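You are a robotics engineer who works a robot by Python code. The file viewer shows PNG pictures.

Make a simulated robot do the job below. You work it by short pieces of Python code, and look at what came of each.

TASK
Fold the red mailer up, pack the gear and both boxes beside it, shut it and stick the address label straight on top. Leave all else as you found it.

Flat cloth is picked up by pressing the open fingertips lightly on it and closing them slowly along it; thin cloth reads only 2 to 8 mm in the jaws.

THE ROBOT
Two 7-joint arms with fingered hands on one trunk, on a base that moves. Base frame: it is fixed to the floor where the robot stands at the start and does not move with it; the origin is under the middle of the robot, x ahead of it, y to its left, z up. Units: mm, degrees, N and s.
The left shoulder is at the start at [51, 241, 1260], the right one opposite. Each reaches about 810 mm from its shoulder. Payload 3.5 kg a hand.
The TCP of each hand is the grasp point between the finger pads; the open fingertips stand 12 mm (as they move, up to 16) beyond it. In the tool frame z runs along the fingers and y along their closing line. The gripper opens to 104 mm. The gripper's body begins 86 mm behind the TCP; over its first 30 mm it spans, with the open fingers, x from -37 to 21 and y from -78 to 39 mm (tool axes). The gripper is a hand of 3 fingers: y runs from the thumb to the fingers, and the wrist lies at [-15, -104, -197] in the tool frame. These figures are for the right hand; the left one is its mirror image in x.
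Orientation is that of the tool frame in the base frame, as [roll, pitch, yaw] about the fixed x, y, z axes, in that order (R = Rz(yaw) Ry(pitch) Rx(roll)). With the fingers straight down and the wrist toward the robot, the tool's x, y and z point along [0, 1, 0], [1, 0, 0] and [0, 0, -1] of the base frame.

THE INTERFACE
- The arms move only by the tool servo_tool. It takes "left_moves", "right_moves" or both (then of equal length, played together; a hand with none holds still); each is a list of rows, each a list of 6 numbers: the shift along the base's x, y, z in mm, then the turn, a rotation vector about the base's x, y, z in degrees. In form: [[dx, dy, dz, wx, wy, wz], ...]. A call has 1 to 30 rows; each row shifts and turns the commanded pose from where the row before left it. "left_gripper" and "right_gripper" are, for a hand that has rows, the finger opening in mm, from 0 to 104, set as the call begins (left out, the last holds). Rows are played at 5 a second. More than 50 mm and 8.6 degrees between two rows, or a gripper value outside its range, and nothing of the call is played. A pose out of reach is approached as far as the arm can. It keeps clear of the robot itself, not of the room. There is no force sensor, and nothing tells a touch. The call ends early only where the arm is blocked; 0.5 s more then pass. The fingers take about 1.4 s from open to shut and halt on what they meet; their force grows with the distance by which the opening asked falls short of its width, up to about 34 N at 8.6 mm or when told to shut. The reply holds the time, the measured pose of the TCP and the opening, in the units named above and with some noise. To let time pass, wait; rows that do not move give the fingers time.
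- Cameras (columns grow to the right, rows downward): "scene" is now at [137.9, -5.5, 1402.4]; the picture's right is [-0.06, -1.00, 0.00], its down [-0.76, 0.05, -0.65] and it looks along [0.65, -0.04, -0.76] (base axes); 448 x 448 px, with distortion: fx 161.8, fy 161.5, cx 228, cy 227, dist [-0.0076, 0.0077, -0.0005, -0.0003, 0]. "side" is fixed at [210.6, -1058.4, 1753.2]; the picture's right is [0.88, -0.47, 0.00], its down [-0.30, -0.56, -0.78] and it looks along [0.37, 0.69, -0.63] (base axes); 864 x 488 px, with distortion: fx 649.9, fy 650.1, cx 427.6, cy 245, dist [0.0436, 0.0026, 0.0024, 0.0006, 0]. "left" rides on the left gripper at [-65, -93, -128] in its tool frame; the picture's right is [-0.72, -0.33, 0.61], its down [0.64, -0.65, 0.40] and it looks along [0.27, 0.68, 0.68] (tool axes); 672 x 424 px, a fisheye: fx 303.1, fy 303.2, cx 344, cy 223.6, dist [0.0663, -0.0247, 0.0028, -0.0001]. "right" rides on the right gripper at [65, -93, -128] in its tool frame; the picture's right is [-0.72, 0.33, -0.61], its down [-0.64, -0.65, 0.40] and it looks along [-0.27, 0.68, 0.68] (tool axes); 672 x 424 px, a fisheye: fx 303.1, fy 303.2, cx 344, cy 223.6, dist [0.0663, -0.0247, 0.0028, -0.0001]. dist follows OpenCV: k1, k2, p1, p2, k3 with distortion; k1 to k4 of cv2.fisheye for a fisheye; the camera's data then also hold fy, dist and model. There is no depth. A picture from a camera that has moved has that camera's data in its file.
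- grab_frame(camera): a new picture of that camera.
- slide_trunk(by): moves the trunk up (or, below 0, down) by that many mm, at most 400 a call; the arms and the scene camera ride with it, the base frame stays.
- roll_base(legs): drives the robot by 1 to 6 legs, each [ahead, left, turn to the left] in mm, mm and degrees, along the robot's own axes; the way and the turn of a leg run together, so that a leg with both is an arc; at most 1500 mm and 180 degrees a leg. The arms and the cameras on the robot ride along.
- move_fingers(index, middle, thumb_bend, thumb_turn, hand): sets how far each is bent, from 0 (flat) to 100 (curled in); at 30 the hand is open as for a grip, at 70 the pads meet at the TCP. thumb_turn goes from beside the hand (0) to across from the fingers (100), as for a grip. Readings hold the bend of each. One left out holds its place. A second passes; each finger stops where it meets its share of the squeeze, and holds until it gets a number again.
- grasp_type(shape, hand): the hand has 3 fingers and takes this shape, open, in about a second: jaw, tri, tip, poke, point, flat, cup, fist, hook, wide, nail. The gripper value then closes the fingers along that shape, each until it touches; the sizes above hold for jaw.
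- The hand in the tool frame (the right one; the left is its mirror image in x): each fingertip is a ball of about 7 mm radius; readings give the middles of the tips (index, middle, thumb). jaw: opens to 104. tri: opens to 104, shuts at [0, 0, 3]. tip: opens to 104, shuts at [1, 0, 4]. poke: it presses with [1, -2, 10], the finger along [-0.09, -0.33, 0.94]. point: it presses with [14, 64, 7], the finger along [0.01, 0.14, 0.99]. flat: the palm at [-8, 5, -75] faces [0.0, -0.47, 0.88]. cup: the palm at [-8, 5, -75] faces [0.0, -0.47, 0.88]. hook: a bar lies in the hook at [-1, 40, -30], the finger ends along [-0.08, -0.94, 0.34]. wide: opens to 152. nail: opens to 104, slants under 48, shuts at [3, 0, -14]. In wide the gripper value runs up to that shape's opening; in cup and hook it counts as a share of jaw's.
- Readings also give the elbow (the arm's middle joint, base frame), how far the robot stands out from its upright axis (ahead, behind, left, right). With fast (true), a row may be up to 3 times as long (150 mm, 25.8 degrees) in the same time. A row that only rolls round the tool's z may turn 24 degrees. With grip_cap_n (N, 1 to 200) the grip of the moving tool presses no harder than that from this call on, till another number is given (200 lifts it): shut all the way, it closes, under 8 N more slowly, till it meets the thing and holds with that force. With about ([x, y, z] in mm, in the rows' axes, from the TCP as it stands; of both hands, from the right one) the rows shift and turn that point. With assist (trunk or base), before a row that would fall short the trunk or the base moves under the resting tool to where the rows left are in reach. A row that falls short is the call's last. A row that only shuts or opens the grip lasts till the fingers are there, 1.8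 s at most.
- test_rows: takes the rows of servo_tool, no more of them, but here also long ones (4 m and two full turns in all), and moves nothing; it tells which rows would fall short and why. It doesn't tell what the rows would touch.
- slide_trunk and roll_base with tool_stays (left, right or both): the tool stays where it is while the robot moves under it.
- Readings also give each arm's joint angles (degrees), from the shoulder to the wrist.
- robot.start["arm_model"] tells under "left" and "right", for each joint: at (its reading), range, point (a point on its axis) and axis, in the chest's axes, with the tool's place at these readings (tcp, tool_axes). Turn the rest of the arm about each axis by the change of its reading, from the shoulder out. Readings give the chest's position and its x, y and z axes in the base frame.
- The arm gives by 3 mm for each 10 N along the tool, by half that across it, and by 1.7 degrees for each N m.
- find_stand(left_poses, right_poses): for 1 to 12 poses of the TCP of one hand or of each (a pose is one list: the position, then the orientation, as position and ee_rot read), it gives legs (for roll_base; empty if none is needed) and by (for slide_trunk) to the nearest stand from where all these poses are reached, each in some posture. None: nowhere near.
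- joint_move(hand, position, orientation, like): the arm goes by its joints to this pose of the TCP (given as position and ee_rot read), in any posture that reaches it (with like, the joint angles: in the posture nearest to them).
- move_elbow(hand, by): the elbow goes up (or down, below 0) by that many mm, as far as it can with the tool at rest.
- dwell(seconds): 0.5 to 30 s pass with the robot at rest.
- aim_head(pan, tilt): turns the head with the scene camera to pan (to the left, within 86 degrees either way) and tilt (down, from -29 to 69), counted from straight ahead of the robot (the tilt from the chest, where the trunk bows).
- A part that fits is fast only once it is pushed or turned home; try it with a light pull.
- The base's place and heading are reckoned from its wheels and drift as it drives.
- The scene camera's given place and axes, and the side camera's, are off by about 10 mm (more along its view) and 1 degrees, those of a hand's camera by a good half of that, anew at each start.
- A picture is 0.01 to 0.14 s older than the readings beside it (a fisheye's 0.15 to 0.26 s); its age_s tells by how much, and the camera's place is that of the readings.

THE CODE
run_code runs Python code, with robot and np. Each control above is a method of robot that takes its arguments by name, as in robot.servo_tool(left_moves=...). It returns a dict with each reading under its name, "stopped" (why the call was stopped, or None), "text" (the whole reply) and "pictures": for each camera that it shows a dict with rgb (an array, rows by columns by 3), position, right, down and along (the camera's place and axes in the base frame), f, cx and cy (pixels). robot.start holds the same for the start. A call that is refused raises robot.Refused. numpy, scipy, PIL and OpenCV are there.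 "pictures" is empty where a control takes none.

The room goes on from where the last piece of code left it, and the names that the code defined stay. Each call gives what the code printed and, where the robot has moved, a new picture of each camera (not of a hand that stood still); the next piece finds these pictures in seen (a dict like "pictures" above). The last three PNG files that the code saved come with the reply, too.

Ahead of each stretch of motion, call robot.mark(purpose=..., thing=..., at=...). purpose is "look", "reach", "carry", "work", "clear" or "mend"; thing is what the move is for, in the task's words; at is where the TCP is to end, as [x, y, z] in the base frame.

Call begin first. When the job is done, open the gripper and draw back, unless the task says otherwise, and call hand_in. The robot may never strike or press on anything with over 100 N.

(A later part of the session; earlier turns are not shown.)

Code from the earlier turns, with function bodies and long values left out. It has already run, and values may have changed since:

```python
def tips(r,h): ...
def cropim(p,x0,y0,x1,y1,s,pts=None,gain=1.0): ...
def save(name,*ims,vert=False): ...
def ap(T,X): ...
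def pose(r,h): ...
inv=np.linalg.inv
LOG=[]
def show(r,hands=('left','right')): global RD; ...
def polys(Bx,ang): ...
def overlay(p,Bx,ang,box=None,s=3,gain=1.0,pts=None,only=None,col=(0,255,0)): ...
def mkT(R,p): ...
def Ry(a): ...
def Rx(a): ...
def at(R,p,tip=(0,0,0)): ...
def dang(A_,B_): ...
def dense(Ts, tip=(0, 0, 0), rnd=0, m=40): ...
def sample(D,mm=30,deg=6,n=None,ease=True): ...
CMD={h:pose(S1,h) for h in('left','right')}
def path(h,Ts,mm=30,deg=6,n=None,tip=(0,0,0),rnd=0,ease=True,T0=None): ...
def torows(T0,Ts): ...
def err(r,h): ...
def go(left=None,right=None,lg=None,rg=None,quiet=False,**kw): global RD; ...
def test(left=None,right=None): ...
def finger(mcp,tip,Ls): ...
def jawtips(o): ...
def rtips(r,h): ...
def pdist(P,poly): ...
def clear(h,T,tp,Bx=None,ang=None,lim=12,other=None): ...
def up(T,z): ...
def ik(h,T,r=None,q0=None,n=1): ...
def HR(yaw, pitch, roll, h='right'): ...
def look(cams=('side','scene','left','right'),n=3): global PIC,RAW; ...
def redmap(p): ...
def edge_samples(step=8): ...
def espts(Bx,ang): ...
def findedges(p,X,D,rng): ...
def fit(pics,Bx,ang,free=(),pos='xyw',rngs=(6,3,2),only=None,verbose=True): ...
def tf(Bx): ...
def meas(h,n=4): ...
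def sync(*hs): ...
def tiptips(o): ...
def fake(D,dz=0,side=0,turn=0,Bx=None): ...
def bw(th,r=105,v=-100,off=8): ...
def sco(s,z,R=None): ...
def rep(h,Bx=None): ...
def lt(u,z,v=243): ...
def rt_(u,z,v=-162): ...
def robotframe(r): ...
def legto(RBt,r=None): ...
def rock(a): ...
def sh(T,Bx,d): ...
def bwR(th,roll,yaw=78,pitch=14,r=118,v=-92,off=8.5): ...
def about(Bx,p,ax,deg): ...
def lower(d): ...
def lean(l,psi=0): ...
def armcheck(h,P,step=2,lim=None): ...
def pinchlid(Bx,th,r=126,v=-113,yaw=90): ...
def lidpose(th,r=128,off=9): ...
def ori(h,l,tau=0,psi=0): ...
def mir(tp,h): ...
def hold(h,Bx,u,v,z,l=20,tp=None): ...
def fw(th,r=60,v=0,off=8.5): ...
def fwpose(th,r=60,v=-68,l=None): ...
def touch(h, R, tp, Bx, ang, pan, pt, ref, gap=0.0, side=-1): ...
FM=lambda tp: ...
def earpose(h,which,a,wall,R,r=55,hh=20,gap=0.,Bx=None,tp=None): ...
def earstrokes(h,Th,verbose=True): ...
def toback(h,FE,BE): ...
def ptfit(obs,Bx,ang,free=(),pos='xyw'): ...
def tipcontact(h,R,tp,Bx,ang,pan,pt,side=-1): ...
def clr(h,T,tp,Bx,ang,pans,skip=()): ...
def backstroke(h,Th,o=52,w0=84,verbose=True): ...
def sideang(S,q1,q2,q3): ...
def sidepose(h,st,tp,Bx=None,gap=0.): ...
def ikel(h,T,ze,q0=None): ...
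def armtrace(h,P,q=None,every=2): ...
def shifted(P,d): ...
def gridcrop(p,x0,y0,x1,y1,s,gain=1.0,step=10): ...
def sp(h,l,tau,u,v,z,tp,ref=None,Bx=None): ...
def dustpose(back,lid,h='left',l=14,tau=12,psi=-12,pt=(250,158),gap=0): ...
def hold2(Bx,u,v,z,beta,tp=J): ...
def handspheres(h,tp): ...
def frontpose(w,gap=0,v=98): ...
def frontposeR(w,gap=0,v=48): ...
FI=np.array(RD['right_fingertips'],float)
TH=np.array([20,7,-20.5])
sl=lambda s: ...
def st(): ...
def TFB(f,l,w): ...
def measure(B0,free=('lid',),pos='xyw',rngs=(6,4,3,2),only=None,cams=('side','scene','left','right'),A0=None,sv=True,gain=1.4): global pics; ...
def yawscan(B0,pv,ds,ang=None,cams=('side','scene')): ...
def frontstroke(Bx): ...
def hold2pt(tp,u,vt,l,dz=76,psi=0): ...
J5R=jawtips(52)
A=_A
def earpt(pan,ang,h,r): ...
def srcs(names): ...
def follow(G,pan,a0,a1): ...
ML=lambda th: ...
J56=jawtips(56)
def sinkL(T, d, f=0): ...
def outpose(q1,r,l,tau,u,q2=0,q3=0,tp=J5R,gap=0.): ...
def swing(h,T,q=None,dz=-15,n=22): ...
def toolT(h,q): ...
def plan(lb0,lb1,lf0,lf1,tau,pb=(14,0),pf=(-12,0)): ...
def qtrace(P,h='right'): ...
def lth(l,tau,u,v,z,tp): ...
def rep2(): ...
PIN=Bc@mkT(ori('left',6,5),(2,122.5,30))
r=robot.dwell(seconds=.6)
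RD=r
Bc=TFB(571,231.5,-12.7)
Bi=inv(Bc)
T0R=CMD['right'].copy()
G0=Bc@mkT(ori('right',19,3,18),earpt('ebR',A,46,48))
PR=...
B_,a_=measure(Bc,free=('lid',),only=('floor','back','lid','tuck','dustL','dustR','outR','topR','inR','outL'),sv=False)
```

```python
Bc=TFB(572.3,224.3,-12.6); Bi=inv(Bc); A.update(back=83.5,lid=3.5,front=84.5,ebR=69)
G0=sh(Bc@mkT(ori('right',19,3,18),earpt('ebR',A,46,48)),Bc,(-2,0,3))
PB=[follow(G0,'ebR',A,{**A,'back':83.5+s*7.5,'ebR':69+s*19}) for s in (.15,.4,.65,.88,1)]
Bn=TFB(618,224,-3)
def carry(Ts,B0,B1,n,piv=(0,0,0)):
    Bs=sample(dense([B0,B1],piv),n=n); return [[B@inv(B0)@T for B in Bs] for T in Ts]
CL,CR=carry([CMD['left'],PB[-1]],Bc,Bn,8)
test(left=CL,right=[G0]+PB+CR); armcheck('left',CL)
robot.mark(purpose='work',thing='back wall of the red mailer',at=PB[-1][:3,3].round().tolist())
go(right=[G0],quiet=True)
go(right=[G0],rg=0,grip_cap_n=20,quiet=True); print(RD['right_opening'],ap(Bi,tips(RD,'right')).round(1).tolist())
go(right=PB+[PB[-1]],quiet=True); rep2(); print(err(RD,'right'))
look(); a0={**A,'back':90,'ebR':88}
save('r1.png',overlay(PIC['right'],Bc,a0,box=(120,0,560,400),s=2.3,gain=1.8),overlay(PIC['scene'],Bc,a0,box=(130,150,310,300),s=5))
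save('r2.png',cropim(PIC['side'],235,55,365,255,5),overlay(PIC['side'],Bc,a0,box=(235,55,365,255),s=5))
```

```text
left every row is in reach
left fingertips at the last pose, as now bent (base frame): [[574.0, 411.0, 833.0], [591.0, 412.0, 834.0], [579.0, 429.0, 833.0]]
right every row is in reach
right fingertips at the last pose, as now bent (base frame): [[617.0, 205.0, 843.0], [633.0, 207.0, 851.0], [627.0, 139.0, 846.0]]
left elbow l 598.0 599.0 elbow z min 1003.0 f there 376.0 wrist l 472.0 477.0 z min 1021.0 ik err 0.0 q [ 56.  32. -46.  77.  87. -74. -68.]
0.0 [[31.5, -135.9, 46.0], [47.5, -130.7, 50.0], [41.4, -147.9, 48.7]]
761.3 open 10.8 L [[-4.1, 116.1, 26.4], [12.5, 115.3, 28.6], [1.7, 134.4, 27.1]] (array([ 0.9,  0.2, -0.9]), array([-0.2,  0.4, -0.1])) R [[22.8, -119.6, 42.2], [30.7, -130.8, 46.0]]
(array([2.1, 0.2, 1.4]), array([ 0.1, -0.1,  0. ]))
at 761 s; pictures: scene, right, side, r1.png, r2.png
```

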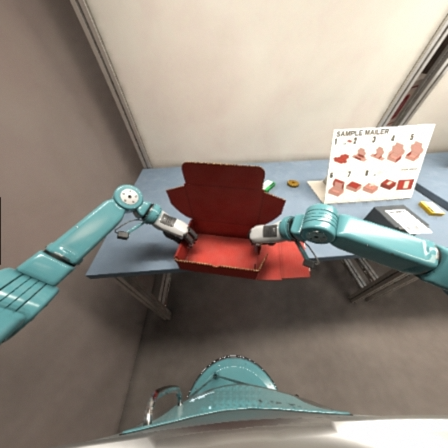

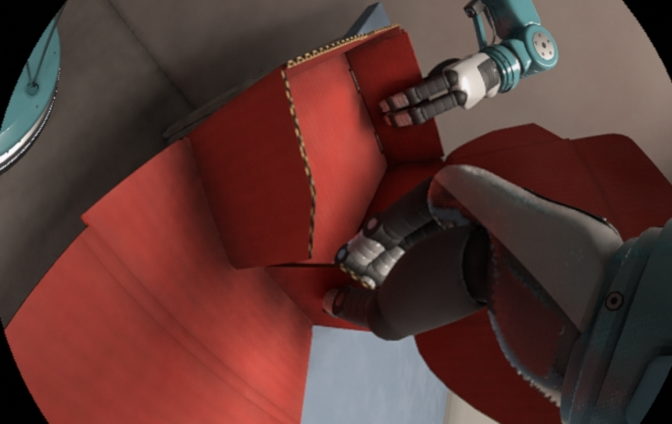

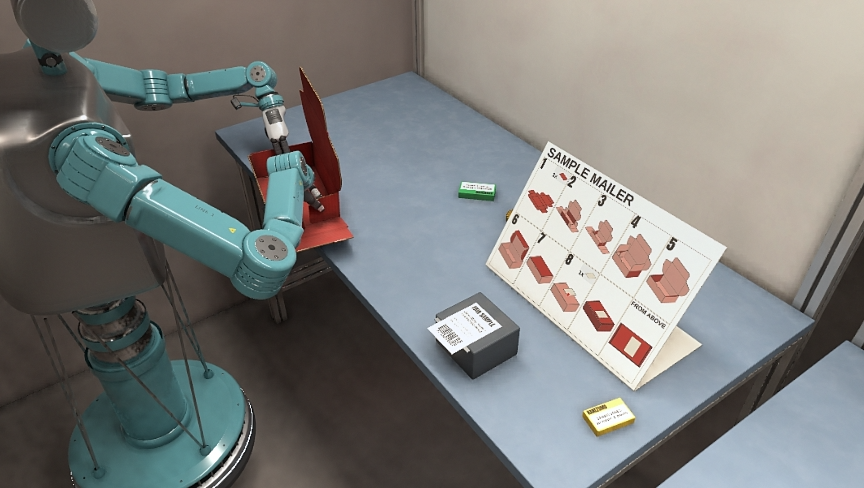

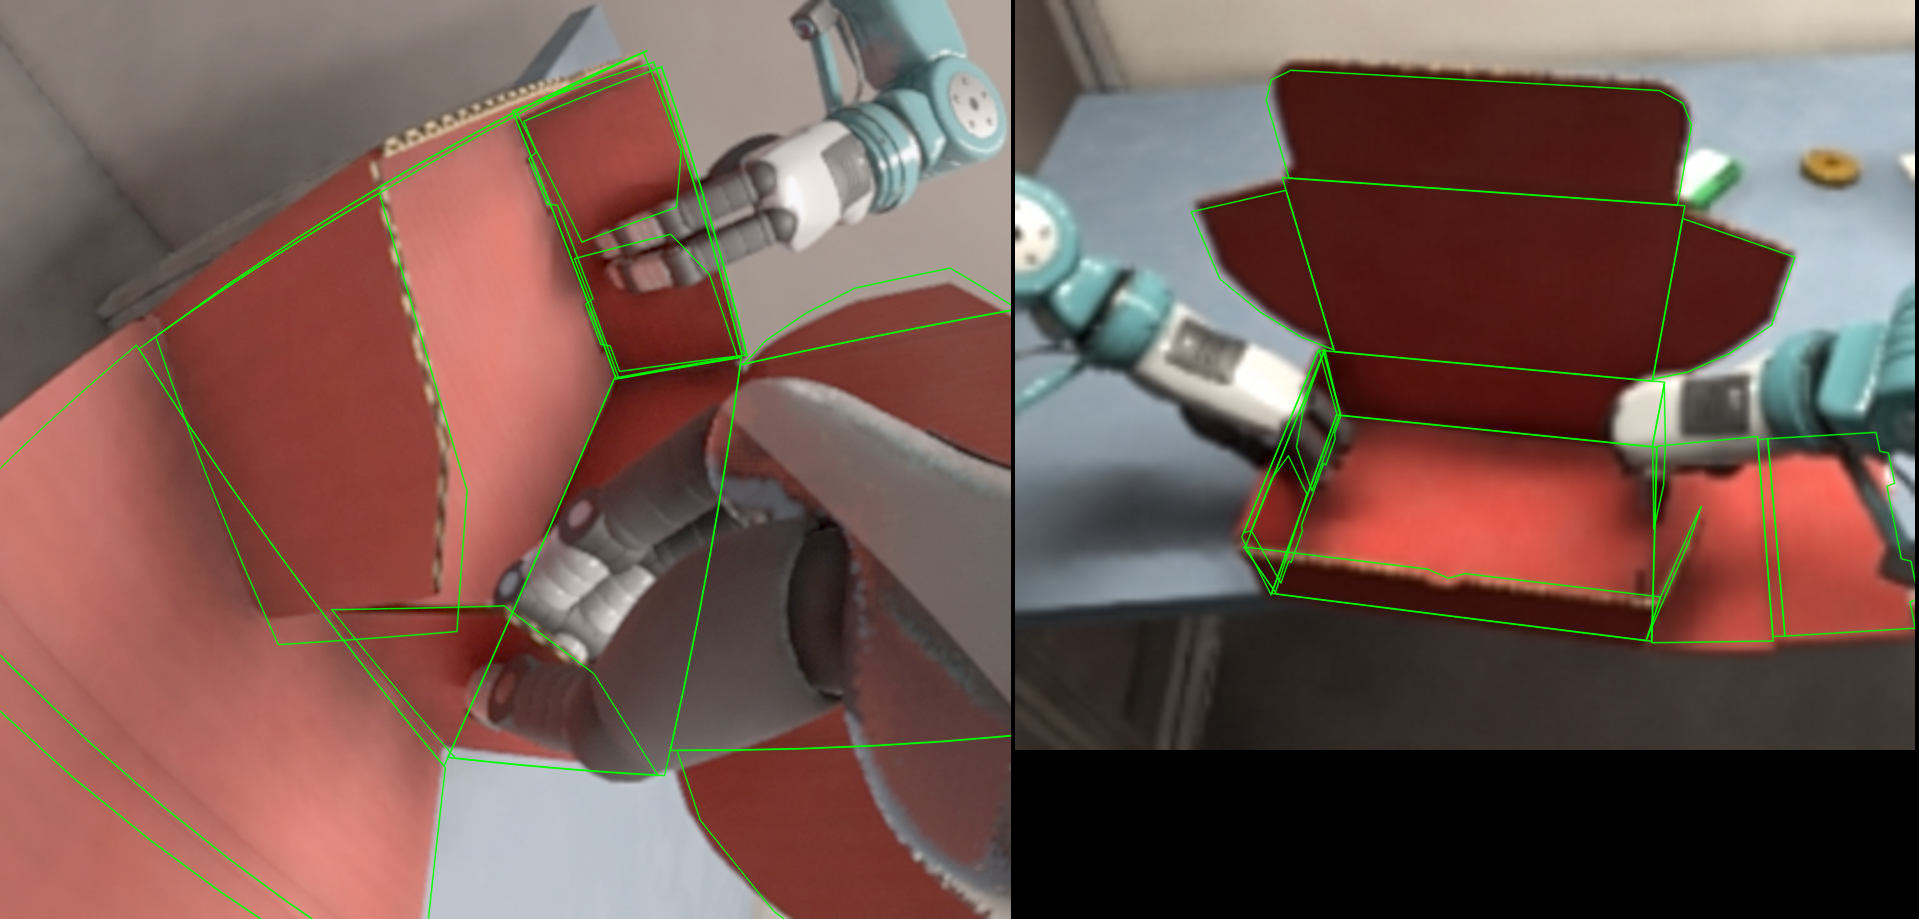

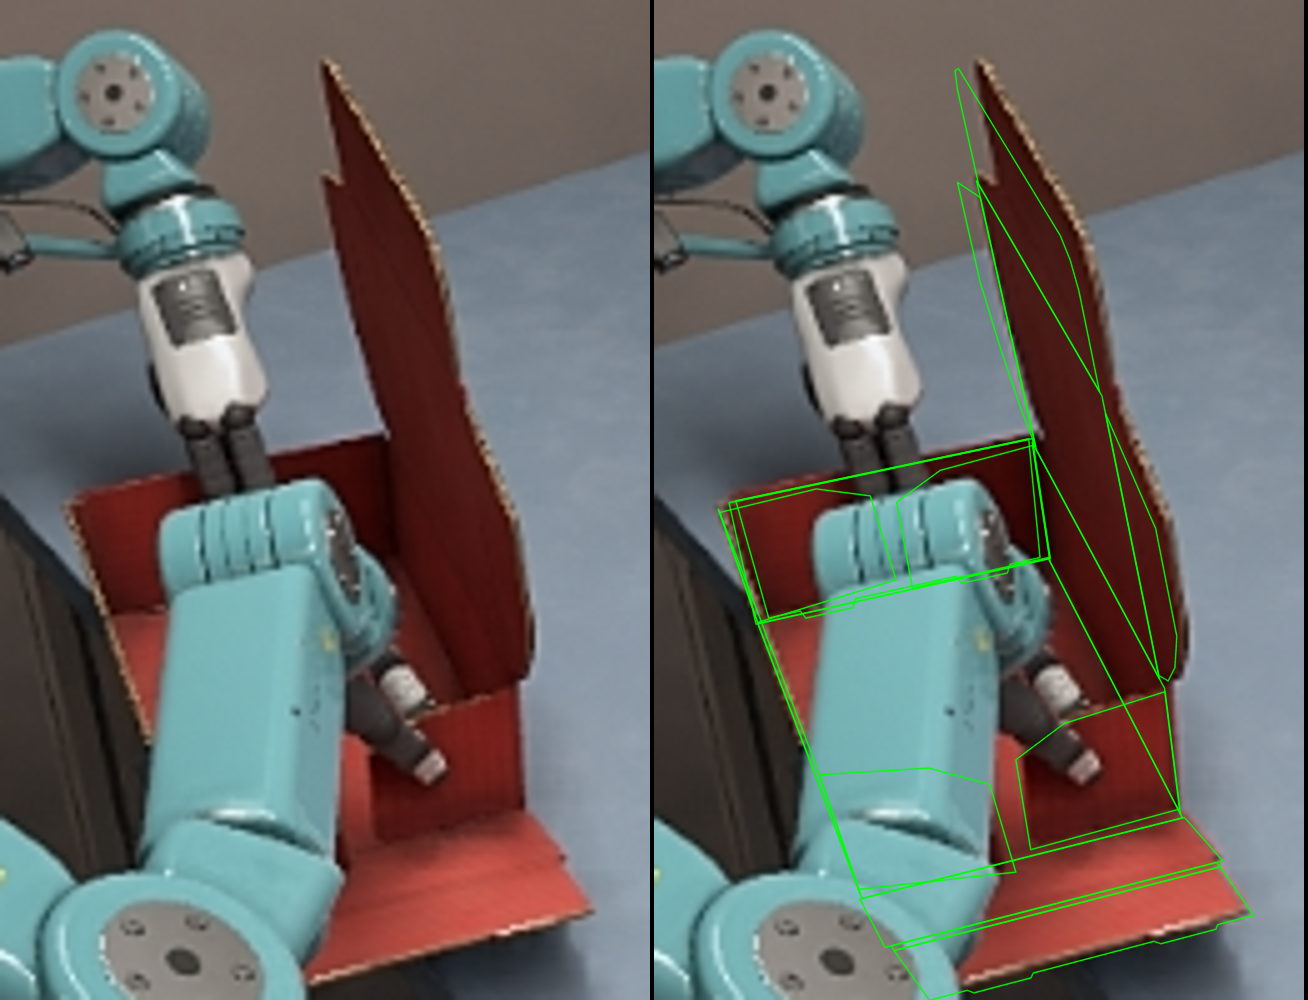

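```python
G2=CMD['right'].copy(); a1={**A,'back':87,'ebR':88}
PB=[follow(G2,'ebR',a1,{**a1,'back':87+s*4}) for s in (.5,1)]
Bc=about(Bc,(0,123,0),(0,0,1),-0.7)@Bc; Bi=inv(Bc)
CL,CR=carry([CMD['left'],PB[-1]],Bc,Bn,8)
robot.mark(purpose='carry',thing='red mailer',at=CR[-1][:3,3].round().tolist())
go(left=[CMD['left']]*3+CL+[CL[-1]],right=PB+[PB[-1]]+CR+[CR[-1]],quiet=True)
Bc=Bn.copy(); Bi=inv(Bc); rep2(); print(err(RD,'right'))
A.update(back=89,ebR=88,lid=3)
B_,a_=measure(Bc,free=('lid',),only=('floor','back','lid','tuck','dustL','dustR','outR','topR','inR','outL'),sv=False)
save('r1.png',overlay(PIC['right'],B_,a_,box=(120,0,560,400),s=2.3,gain=1.8),overlay(PIC['scene'],B_,a_,box=(130,140,310,290),s=5))
save('r2.png',cropim(PIC['side'],245,45,385,245,5),overlay(PIC['side'],B_,a_,box=(245,45,385,245),s=5))
```

```text
764.0 open 10.7 L [[-4.7, 115.5, 27.2], [11.8, 114.8, 29.5], [0.9, 133.8, 28.1]] (array([ 0.2, -0.3,  0.1]), array([ 0.3,  0.1, -0.2])) R [[20.0, -119.8, 39.2], [26.5, -131.3, 42.5]]
(array([-0.9, -0. ,  2.5]), array([ 0.3, -0.1,  0.3]))
fit {'x': np.float64(-3.8), 'y': np.float64(-1.9), 'w': np.float64(-0.5), 'lid': np.float64(2.7)} sd [0.2 0.2 0.1 0.1] n [222, 211, 81, 114] med 0.74 {'back': 89, 'lid': np.float64(5.7), 'ebL': 90, 'ebR': 88, 'front': 84.5, 'efL': 90, 'efR': 70, 'outL': 90, 'topL': 58, 'inL': 122, 'outR': 18.5}
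(array([614.1, 222.3, 803.2]), array([ 0.  ,  0.  , -3.53]))
at 764 s; pictures: scene, right, left, side, r1.png, r2.png
```

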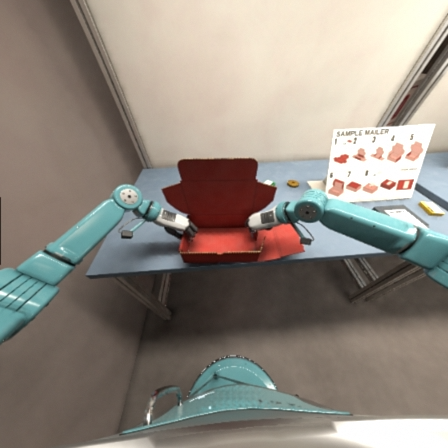

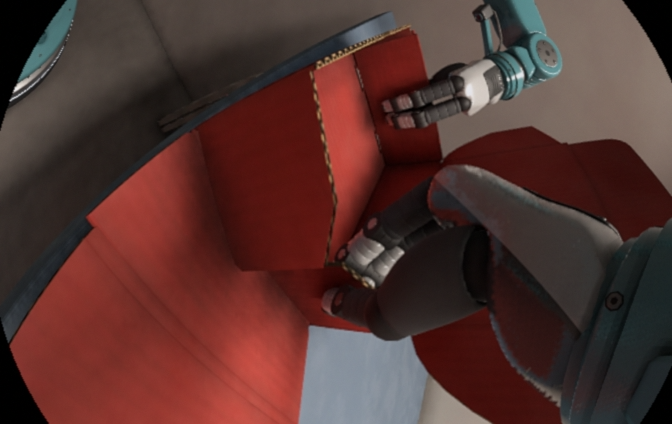

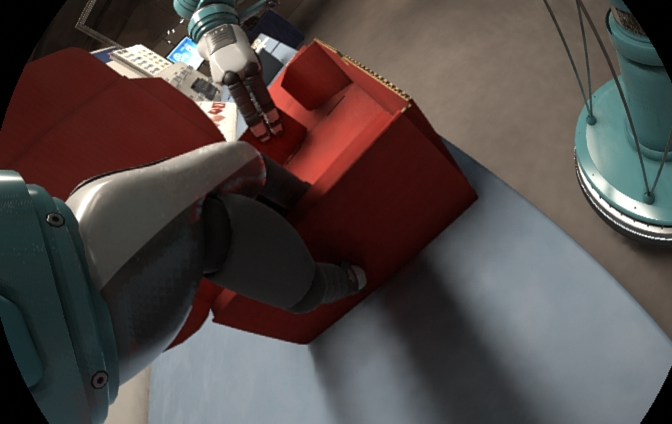

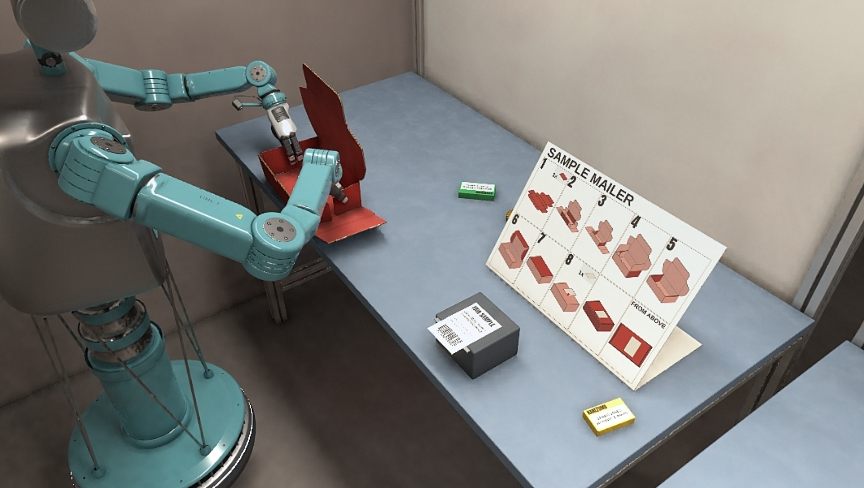

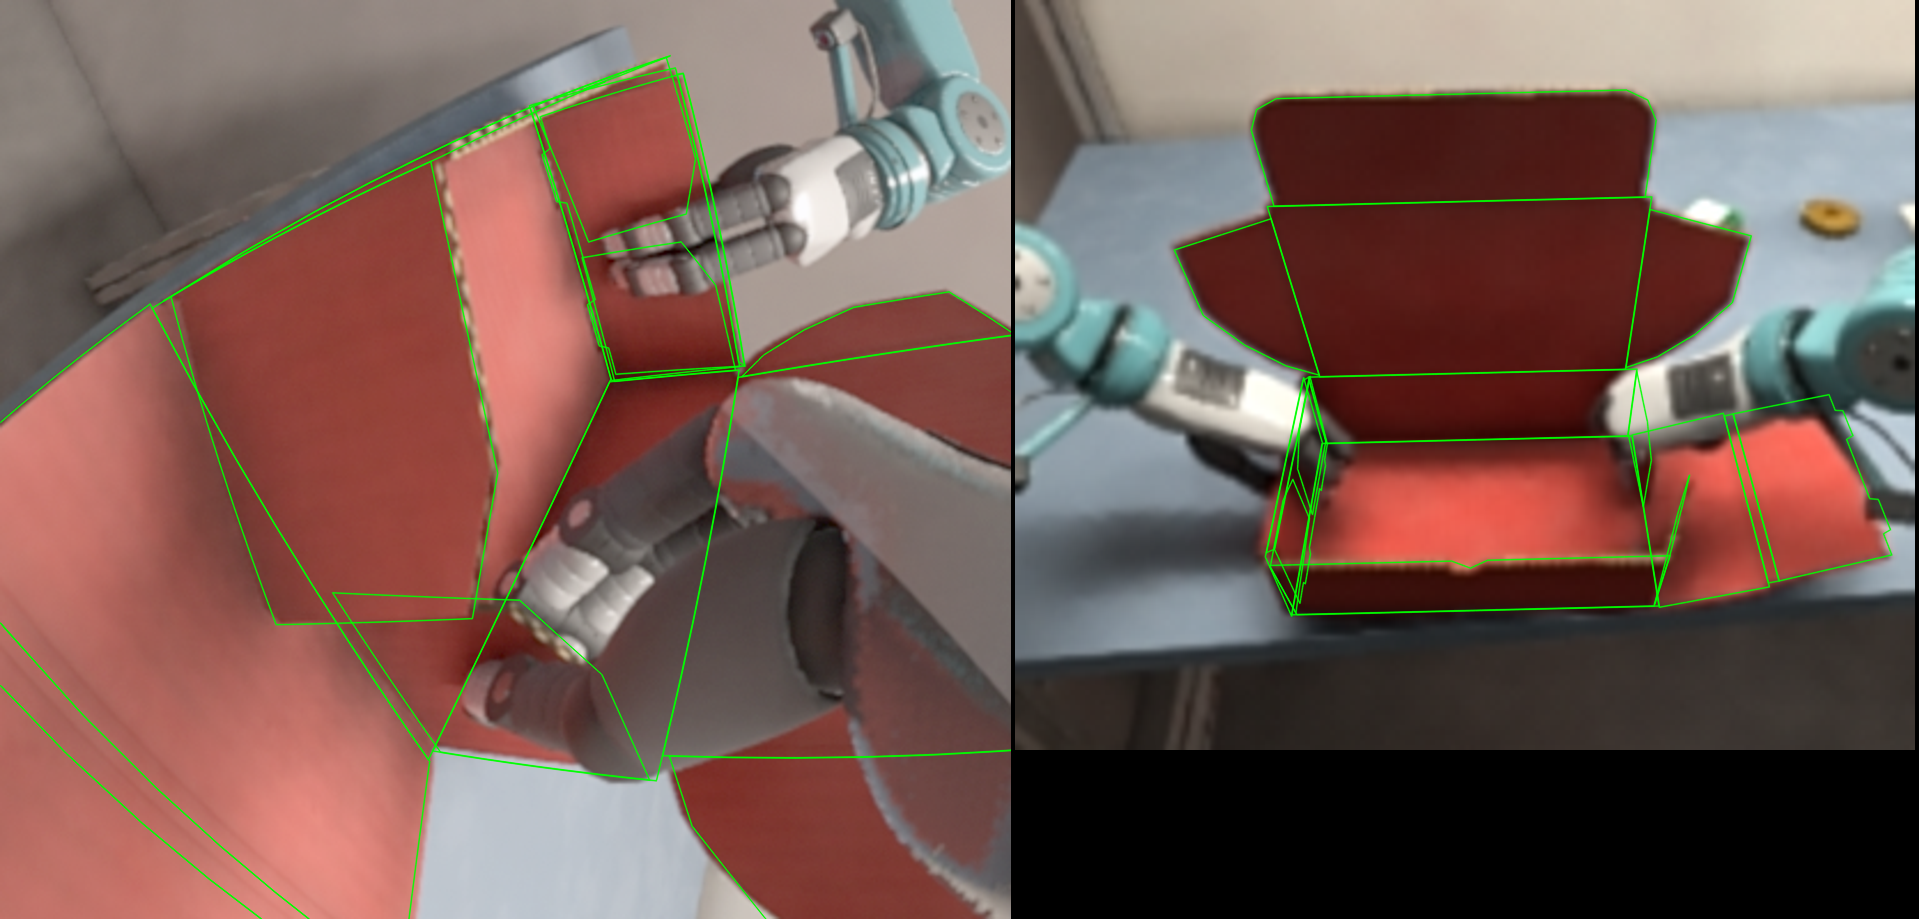

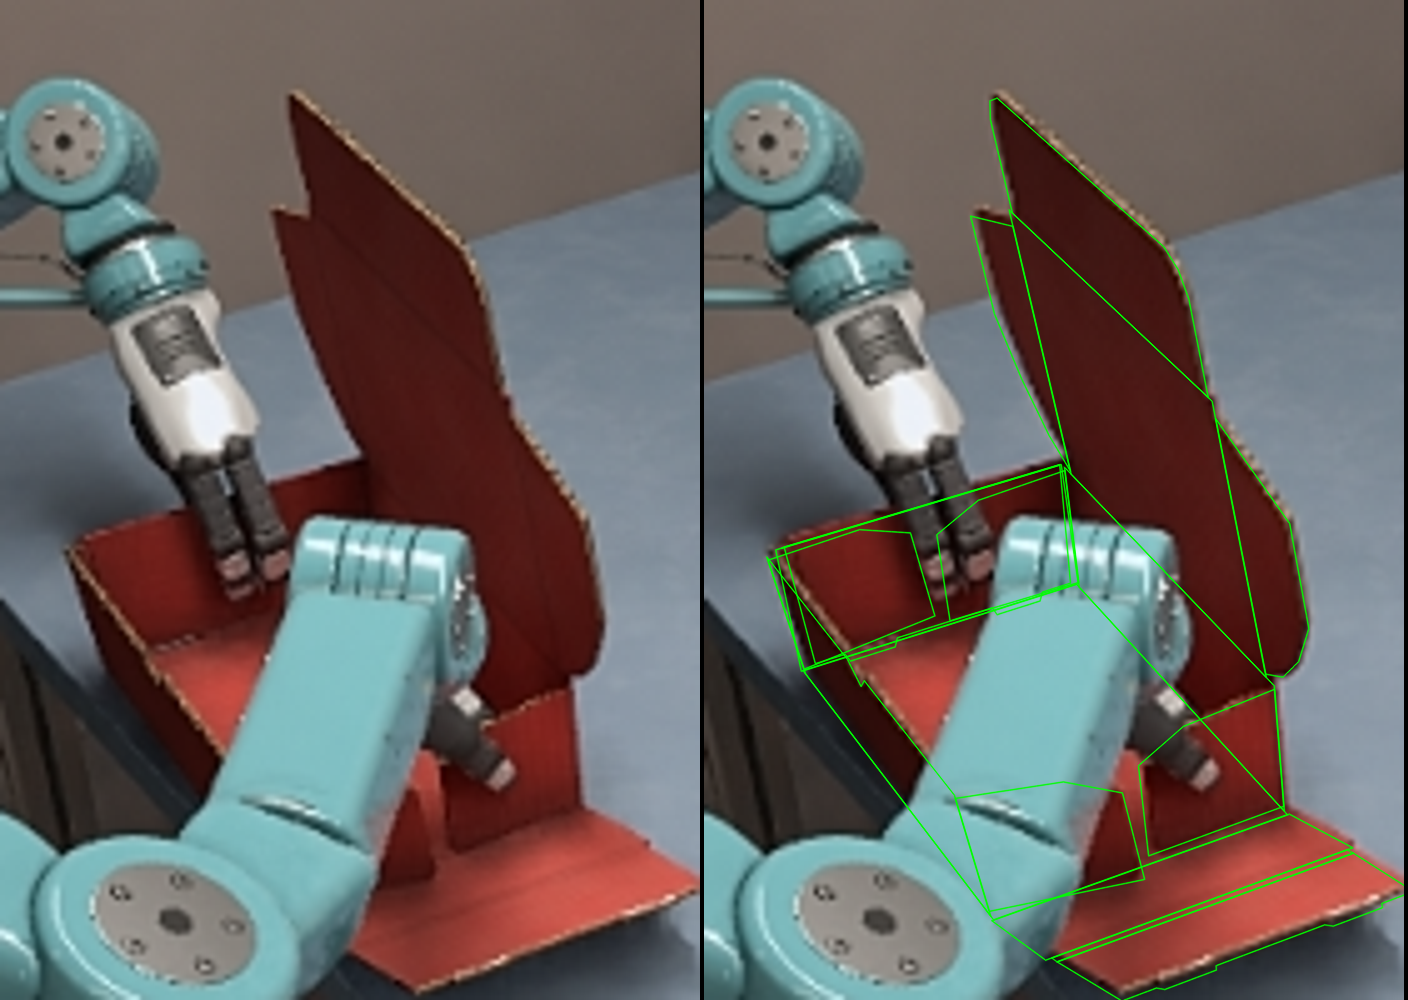

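```python
Bc=TFB(614.5,222.5,-3.5); Bi=inv(Bc); A.update(back=90,lid=4.7,ebR=76)
T0=CMD['right'].copy()
F0=sh(Bc@mkT(ori('right',20,3,-16),earpt('efR',A,46,48)),Bc,(0,1,1))
PF=path('right',[Bc@mkT(ori('right',25,3,-5),(0,-135,50)),F0],mm=20,deg=6,rnd=8,T0=T0)
PB2=[follow(F0,'efR',A,{**A,'front':84.5+s*9,'efR':70+s*18}) for s in (.15,.4,.65,.88,1,1)]
for T in PF: print(clear('right',T,J56,Bc,A,lim=12),end=' ')
test(right=PF+PB2)
robot.mark(purpose='work',thing='front wall of the red mailer',at=PB2[-1][:3,3].round().tolist())
r=go(right=[T0],rg=56,quiet=True); print(r['right_opening'])
r=go(right=PF,quiet=True); print('R',ap(Bi,tips(RD,'right')).round(1).tolist(),err(RD,'right'))
r=go(right=[PF[-1]],rg=0,grip_cap_n=20,quiet=True); print(r['right_opening'],ap(Bi,tips(RD,'right')).round(1).tolist())
r=go(right=PB2,quiet=True); rep2(); print(err(RD,'right'))
a0={**A,'front':90,'efR':88}
B_,a_=measure(Bc,free=('lid',),A0=a0,only=('floor','back','lid','tuck','dustL','dustR','outR','topR','inR','outL'),sv=False)
save('r1.png',overlay(PIC['right'],B_,a_,box=(120,0,560,424),s=2.2,gain=1.8),overlay(PIC['left'],B_,a_,box=(180,20,520,360),s=2.7,gain=1.7))
save('r2.png',overlay(PIC['scene'],B_,a_,box=(130,140,310,290),s=5),overlay(PIC['side'],B_,a_,box=(245,45,385,245),s=4))
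```

```text
{} {} {} {} {} right every row is in reach
right fingertips at the last pose, as now bent (base frame): [[557.0, 170.0, 841.0], [574.0, 174.0, 843.0], [565.0, 160.0, 842.0]]
55.3
R [[-31.0, -105.6, 44.7], [-15.6, -110.5, 50.2], [-44.2, -175.6, 44.3]] (array([ 2. , -2.5, -1. ]), array([-0.2,  0.1,  0.1]))
0.0 [[-39.5, -134.5, 42.9], [-23.2, -139.5, 50.1], [-37.5, -148.9, 45.6]]
771.5 open 9.3 L [[-2.4, 117.0, 27.0], [14.2, 116.3, 29.3], [3.4, 135.1, 27.8]] (array([ 0.2, -0.5, -0.1]), array([ 0.2,  0.1, -0.4])) R [[-32.8, -119.8, 39.0], [-26.7, -132.8, 43.1]]
(array([ 1.9, -1. ,  2.3]), array([ 0. , -0.2,  0.1]))
fit {'x': np.float64(-0.3), 'y': np.float64(0.6), 'w': np.float64(0.4), 'lid': np.float64(0.8)} sd [0.2 0.2 0.1 0.1] n [180, 211, 105, 100] med 0.97 {'back': 90, 'lid': np.float64(5.5), 'ebL': 90, 'ebR': 76, 'front': 90, 'efL': 90, 'efR': 88, 'outL': 90, 'topL': 58, 'inL': 122, 'outR': 18.5}
(array([614.2, 223.1, 803.2]), array([ 0.  ,  0.  , -3.05]))
at 772 s; pictures: scene, right, side, r1.png, r2.png
```

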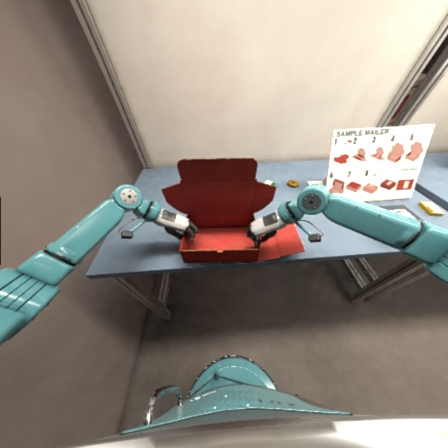

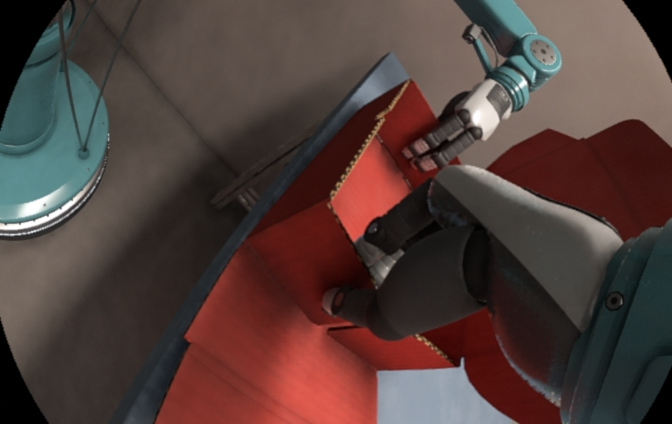

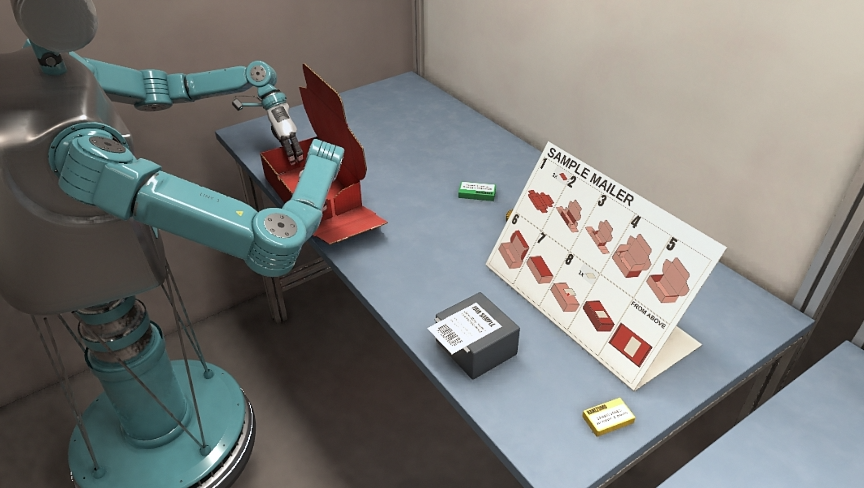

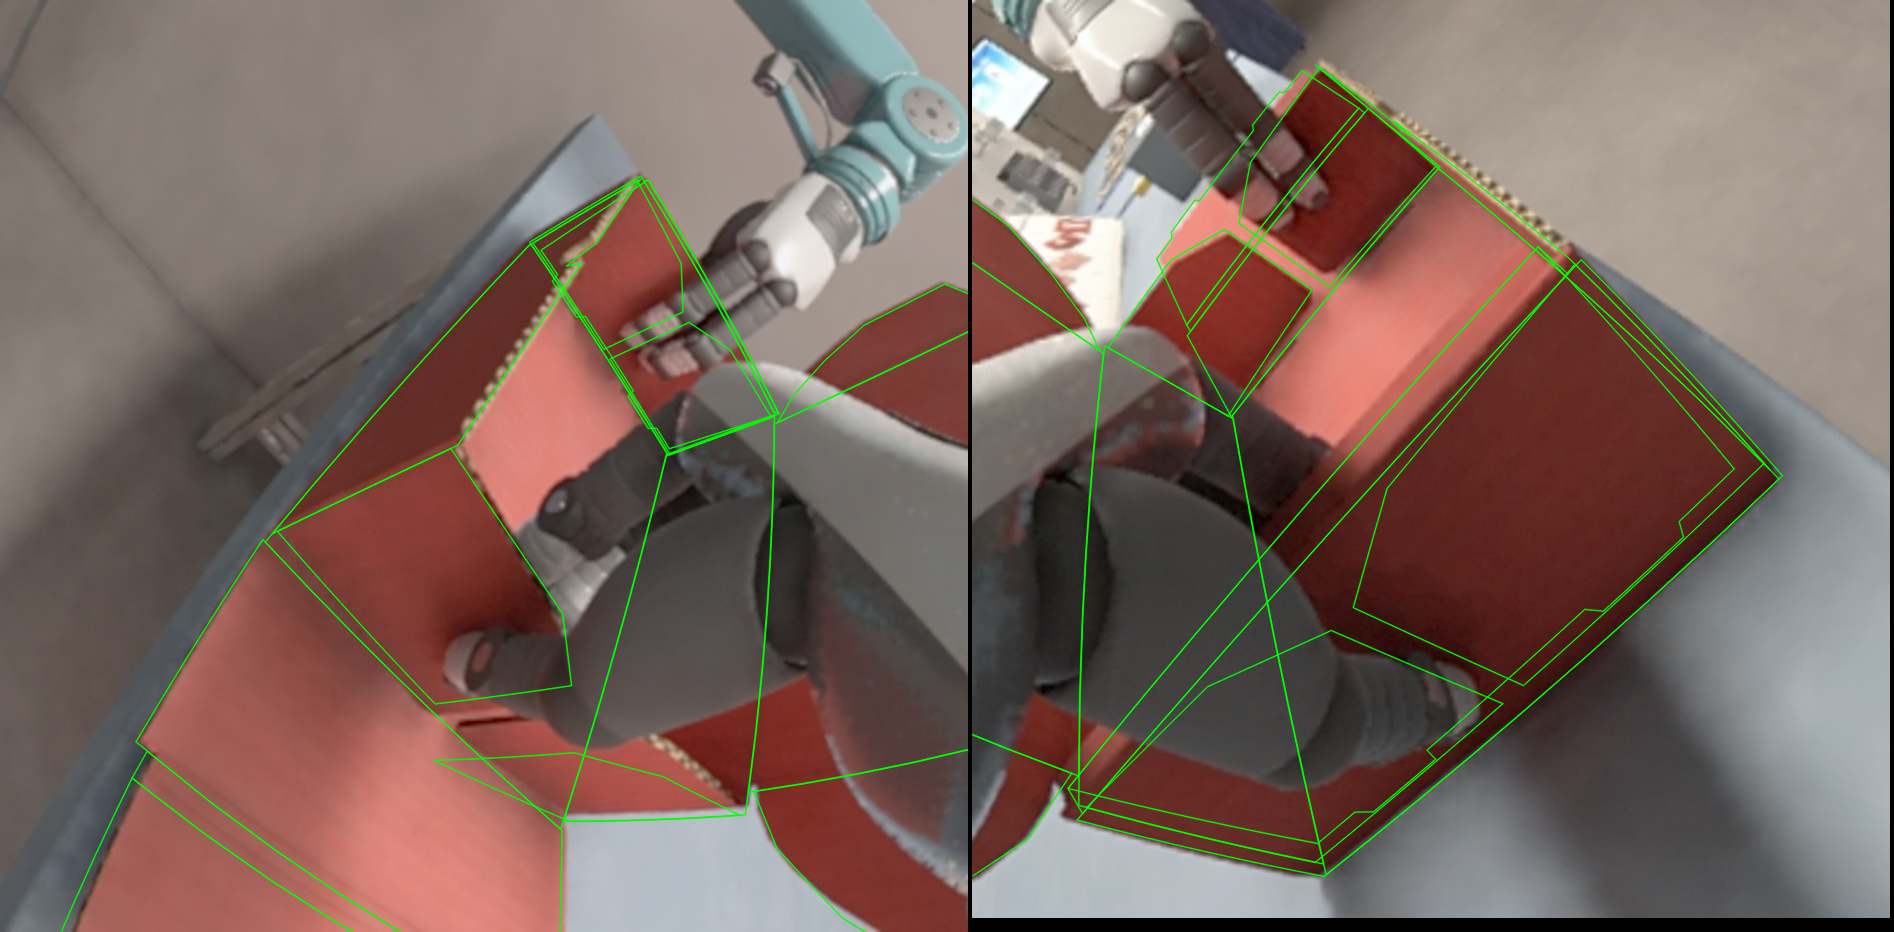

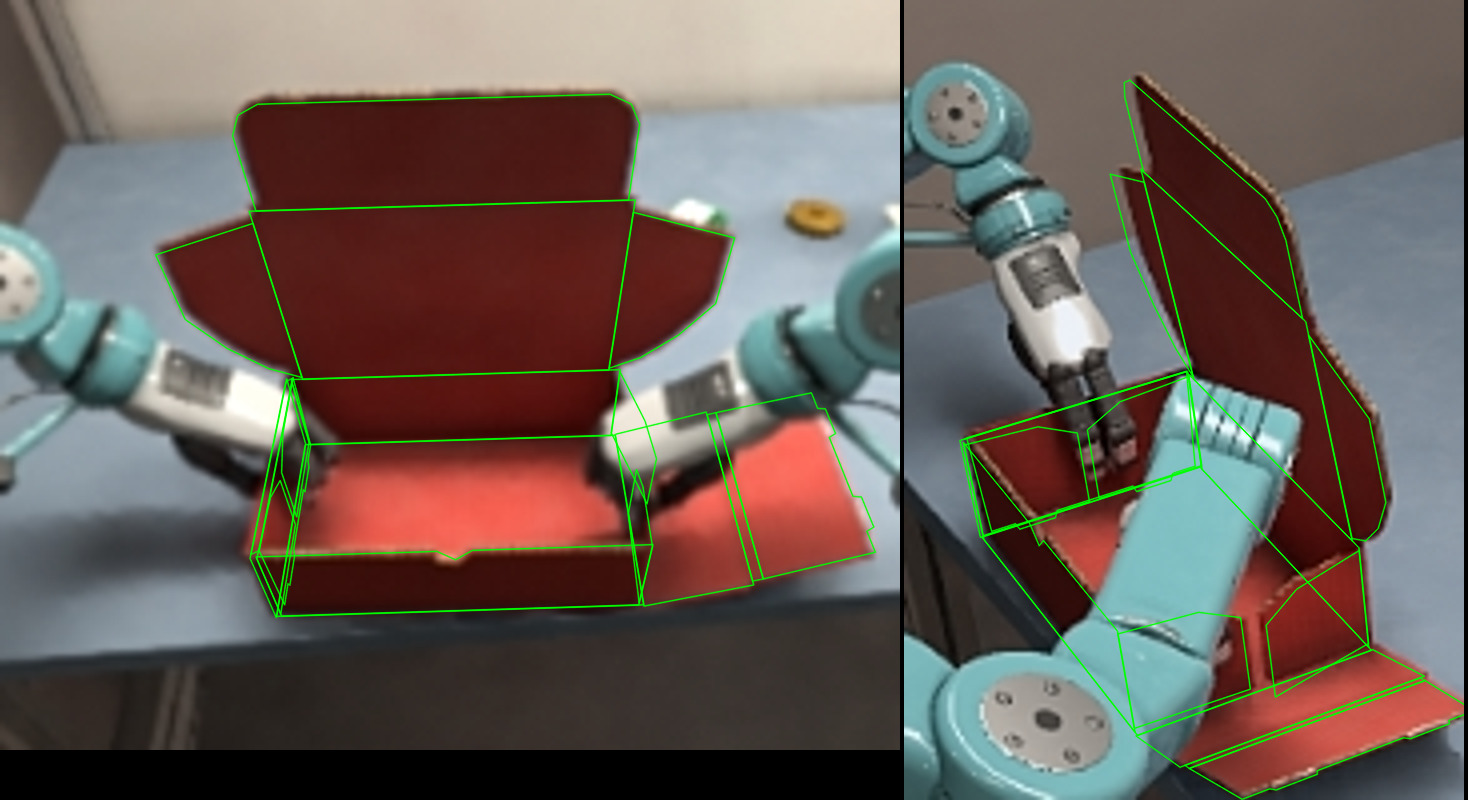

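```python
Bc=TFB(614.3,223.0,-3.2); Bi=inv(Bc); A.update(front=90,back=90,lid=5,ebR=85,efR=85,outR=20)
print('FI',FI,'TH',TH)
fl=[l for l in LOG if l.get('right_shape')=='fist']
for l in fl[:3]+fl[-6:]: print(l['clock'],l['right_fingertips'],l['right_bend'],l['right_ee_rot'])
for tau in (2,8,14):
    R=ori('right',48,tau,-22); d=R@(np.array(FI[2])-np.array(TH)); print(tau,'link dir',d.round(1),'slope',np.degrees(np.arcsin(d[2]/np.linalg.norm(d))).round(1),'tips rel',((np.array(FI)-TH)@R.T).round(1).tolist())
```

```text
FI [[  4.1  -5.5 -57.2]
 [ -9.6  -7.4 -56.7]
 [ 20.3  17.6 -20.1]] TH [ 20.    7.  -20.5]
431.9 [[5.9, -5.9, -56.9], [-10.2, -7.9, -54.0], [21.5, 21.2, -20.3]] [99.0, 98.0, 86.0, 67.0] [-174.0, 31.9, 174.6]
435.9 [[4.1, -5.5, -57.2], [-9.6, -7.4, -56.7], [20.3, 17.6, -20.1]] [100.0, 100.0, 86.0, 85.0] [164.7, 48.0, -178.3]
435.9 [[4.1, -5.5, -57.2], [-9.6, -7.4, -56.7], [20.3, 17.6, -20.1]] [100.0, 100.0, 86.0, 85.0] [164.7, 48.0, -178.3]
439.0 [[4.8, -4.6, -58.6], [-9.6, -7.4, -56.7], [18.3, 19.0, -21.5]] [100.0, 100.0, 87.0, 86.0] [177.1, 47.8, -162.5]
439.9 [[5.3, -4.6, -56.9], [-9.6, -7.4, -56.7], [19.2, 19.0, -20.2]] [100.0, 100.0, 86.0, 85.0] [177.1, 47.8, -162.5]
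441.1 [[5.3, -4.6, -56.9], [-9.6, -7.4, -56.7], [20.3, 17.4, -18.6]] [100.0, 100.0, 85.0, 84.0] [177.3, 47.8, -162.5]
442.2 [[4.8, -5.4, -58.5], [-9.6, -7.4, -56.7], [18.7, 17.0, -20.0]] [100.0, 100.0, 87.0, 85.0] [177.1, 47.8, -162.6]
446.4 [[4.6, -5.5, -58.6], [-9.6, -7.4, -56.7], [20.1, 17.8, -18.9]] [100.0, 100.0, 86.0, 84.0] [178.0, 17.1, -175.2]
446.4 [[4.6, -5.5, -58.6], [-9.6, -7.4, -56.7], [20.1, 17.8, -18.9]] [100.0, 100.0, 86.0, 84.0] [178.0, 17.1, -175.2]
2 link dir [ 3.8  9.9 -0.2] slope -1.3 tips rel [[-20.3, -6.7, 36.1], [-12.1, -12.0, 45.9], [3.8, 9.9, -0.2]]
8 link dir [ 3.  10.2  0.5] slope 2.7 tips rel [[-20.5, -10.6, 35.0], [-12.2, -15.9, 44.6], [3.0, 10.2, 0.5]]
14 link dir [ 2.2 10.3  1.2] slope 6.7 tips rel [[-20.5, -14.4, 33.6], [-12.0, -19.7, 43.2], [2.2, 10.3, 1.2]]
at 772 s; pictures: none, as the robot has not moved
```

```python
FI=np.array(FI); TH=np.array(TH)
def fistspheres(h):
    S_=[]
    def cap(a,b,r0,r1,nm):
        a,b=np.array(a,float),np.array(b,float); n=max(2,int(np.linalg.norm(b-a)/4)+1)
        for t in np.linspace(0,1,n): S_.append((a+(b-a)*t,r0+(r1-r0)*t,nm))
    cap((14,29,-76),(10,22,-33),10,9,'index1'); cap((10,22,-33),(6,-2,-38),9,8,'index2'); cap((-15,33,-82),(-12,24,-33),10,9,'middle1'); cap((-12,24,-33),(-10,-4,-38),9,8,'middle2')
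    cap((0,-23,-88),(12,-34,-46),17,12,'thumb1'); cap((12,-34,-46),(19,-8,-22),11,10,'thumb2'); cap((19,-8,-22),(20,18,-20),8.5,8,'thumb3')
    for x in(10,-14): cap((x,22,-82),(x,-45,-120),15,20,'palm')
    cap((-15,-58,-136),(-15,-70,-152),36,36,'flange'); cap((-15,-104,-197),(-15,-104,-197.1),45,45,'wrist'); cap((20,-70,-145),(65,-98,-136),10,20,'cam')
    P=np.array([s[0] for s in S_]); return (P*[-1,1,1] if h=='left' else P),np.array([s[1] for s in S_]),[s[2] for s in S_]
def fclear(h,T,ang,lim=12):
    P,r,nm=fistspheres(h); P=ap(T,P); out={}
    for n,poly in polys(Bc,ang).items():
        d=pdist(P,poly)-r-1; i=d.argmin(); out[n]=(d[i],nm[i])
    o='left' if h=='right' else 'right'; P2,r2,n2=handspheres(o,np.array(RD[o+'_fingertips'])); P2=ap(pose(RD,o),P2); d=np.linalg.norm(P[:,None]-P2[None],axis=2)-r[:,None]-r2[None]; i,j=np.unravel_index(d.argmin(),d.shape); out['hand']=(d[i,j],nm[i]+'/'+n2[j])
    return {k:(round(float(v[0]),1),v[1]) for k,v in out.items() if v[0]<lim or k=='hand'}
def press(z,u=-56,v=121,l=46,tau=10,psi=-22): return Bc@at(ori('right',l,tau,psi),(u,v,z),TH)
print(fclear('right',press(83),{**A,'topL':90,'inL':90}))
HOV=Bc@at(ori('right',40,8,-18),(-66,62,138),TH)
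J4R=jawtips(40); T0=CMD['right'].copy()
PH=path('right',[sh(T0,Bc,(0,0,58)),Bc@at(ori('right',22,4,-8),(-48,-70,140),TH),HOV],mm=34,deg=7.5,rnd=15)
for i,T in enumerate(PH): print(i,ap(Bi@T,J4R).round().astype(int).tolist(),clear('right',T,J4R,Bc,A,lim=12,other=(pose(RD,'left'),np.array(RD['left_fingertips']))))
PD=path('right',[press(112),press(92)],mm=22,deg=6,rnd=10,T0=HOV)
for T in PD: print(fclear('right',T,A))
test(right=PH+PD+[press(66)]); armtrace('right',PH+PD,every=3)
```

```text
{'front': (8.2, 'thumb2'), 'efL': (4.8, 'thumb3'), 'outL': (1.8, 'thumb3'), 'topL': (1.2, 'thumb3'), 'inL': (1.2, 'thumb3'), 'hand': (-0.1, 'middle1/palm')}
0 [[-34, -97, 57], [-17, -96, 60], [-26, -151, 58]] {}
1 [[-34, -96, 88], [-17, -95, 90], [-26, -151, 88]] {}
2 [[-30, -79, 108], [-14, -79, 112], [-26, -133, 108]] {}
3 [[-26, -57, 120], [-9, -59, 125], [-25, -112, 120]] {}
4 [[-26, -28, 125], [-10, -31, 132], [-28, -83, 125]] {}
5 [[-29, 2, 127], [-14, -1, 135], [-33, -53, 126]] {}
6 [[-32, 32, 128], [-17, 28, 137], [-37, -23, 128]] {}
7 [[-34, 61, 130], [-21, 58, 140], [-42, 7, 129]] {}
8 [[-36, 76, 131], [-23, 73, 141], [-44, 22, 130]] {}
{'hand': (38.5, 'thumb3/palm')}
{'hand': (25.1, 'thumb3/palm')}
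{'hand': (16.6, 'thumb3/palm')}
{'hand': (3.6, 'middle1/palm')}
{'outL': (10.7, 'thumb3'), 'topL': (6.5, 'thumb3'), 'inL': (6.5, 'thumb3'), 'hand': (0.4, 'middle1/palm')}
right every row is in reach
right fingertips at the last pose, as now bent (base frame): [[547.0, 404.0, 859.0], [557.0, 398.0, 873.0], [547.0, 390.0, 865.0]]
0 elb [ 356. -206. 1050.] wr [ 555.   -8. 1058.] q [ 67.  42. -67.  99.  86. -58. -47.] 0.0
3 elb [ 368. -199. 1060.] wr [ 515.   34. 1111.] q [ 70.  40. -65. 112.  67. -58. -24.] 0.0
6 elb [ 394. -126. 1024.] wr [ 458.  137. 1098.] q [ 66.  25. -69. 117.  32. -67.  -3.] 0.0
9 elb [ 402.  -66. 1007.] wr [ 431.  203. 1079.] q [ 65.  13. -74. 113.  15. -72.   3.] 0.0
12 elb [396. -18. 992.] wr [ 427.  257. 1038.] q [ 62.   4. -79. 102.   2. -69.   7.] 0.0
13 elb [393. -18. 988.] wr [ 427.  257. 1028.] q [ 61.   4. -80. 101.   1. -68.   7.] 0.0
at 772 s; pictures: scene, side
```

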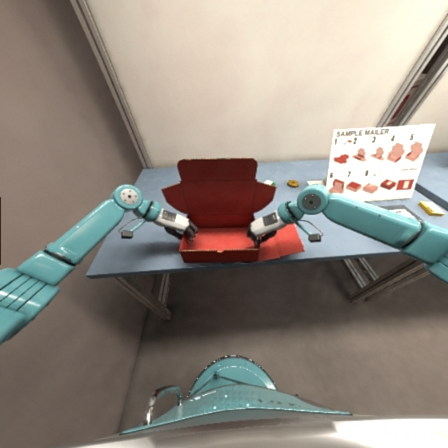

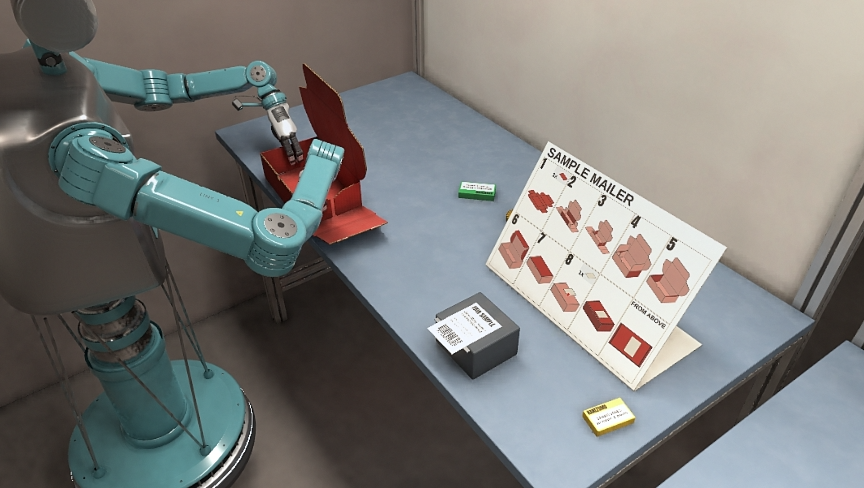

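```python
for u,l,tau,psi in ((-64,48,10,-22),(-66,44,10,-22),(-65,42,9,-18),(-66,48,8,-26),(-66,40,10,-26)):
    print(u,l,tau,psi,fclear('right',press(82,u,121,l,tau,psi),{**A,'topL':90,'inL':90}))
```

```text
-64 48 10 -22 {'front': (2.2, 'thumb2'), 'efL': (3.3, 'thumb3'), 'outL': (0.8, 'thumb3'), 'topL': (0.2, 'thumb3'), 'inL': (0.2, 'thumb3'), 'hand': (9.0, 'middle1/palm')}
-66 44 10 -22 {'front': (0.8, 'thumb2'), 'efL': (3.2, 'thumb3'), 'outL': (0.8, 'thumb3'), 'topL': (0.2, 'thumb3'), 'inL': (0.2, 'thumb3'), 'hand': (8.9, 'middle1/palm')}
-65 42 9 -18 {'front': (2.2, 'thumb2'), 'efL': (3.3, 'thumb3'), 'outL': (0.8, 'thumb3'), 'topL': (0.2, 'thumb3'), 'inL': (0.2, 'thumb3'), 'hand': (7.3, 'middle1/palm')}
-66 48 8 -26 {'front': (0.3, 'thumb2'), 'efL': (3.2, 'thumb3'), 'outL': (0.6, 'thumb3'), 'topL': (0.3, 'thumb3'), 'inL': (0.3, 'thumb3'), 'hand': (9.8, 'middle1/palm')}
-66 40 10 -26 {'front': (0.1, 'thumb2'), 'efL': (3.3, 'thumb3'), 'outL': (0.9, 'thumb3'), 'topL': (0.2, 'thumb3'), 'inL': (0.2, 'thumb3'), 'hand': (6.6, 'middle1/palm')}
at 772 s; pictures: none, as the robot has not moved
```

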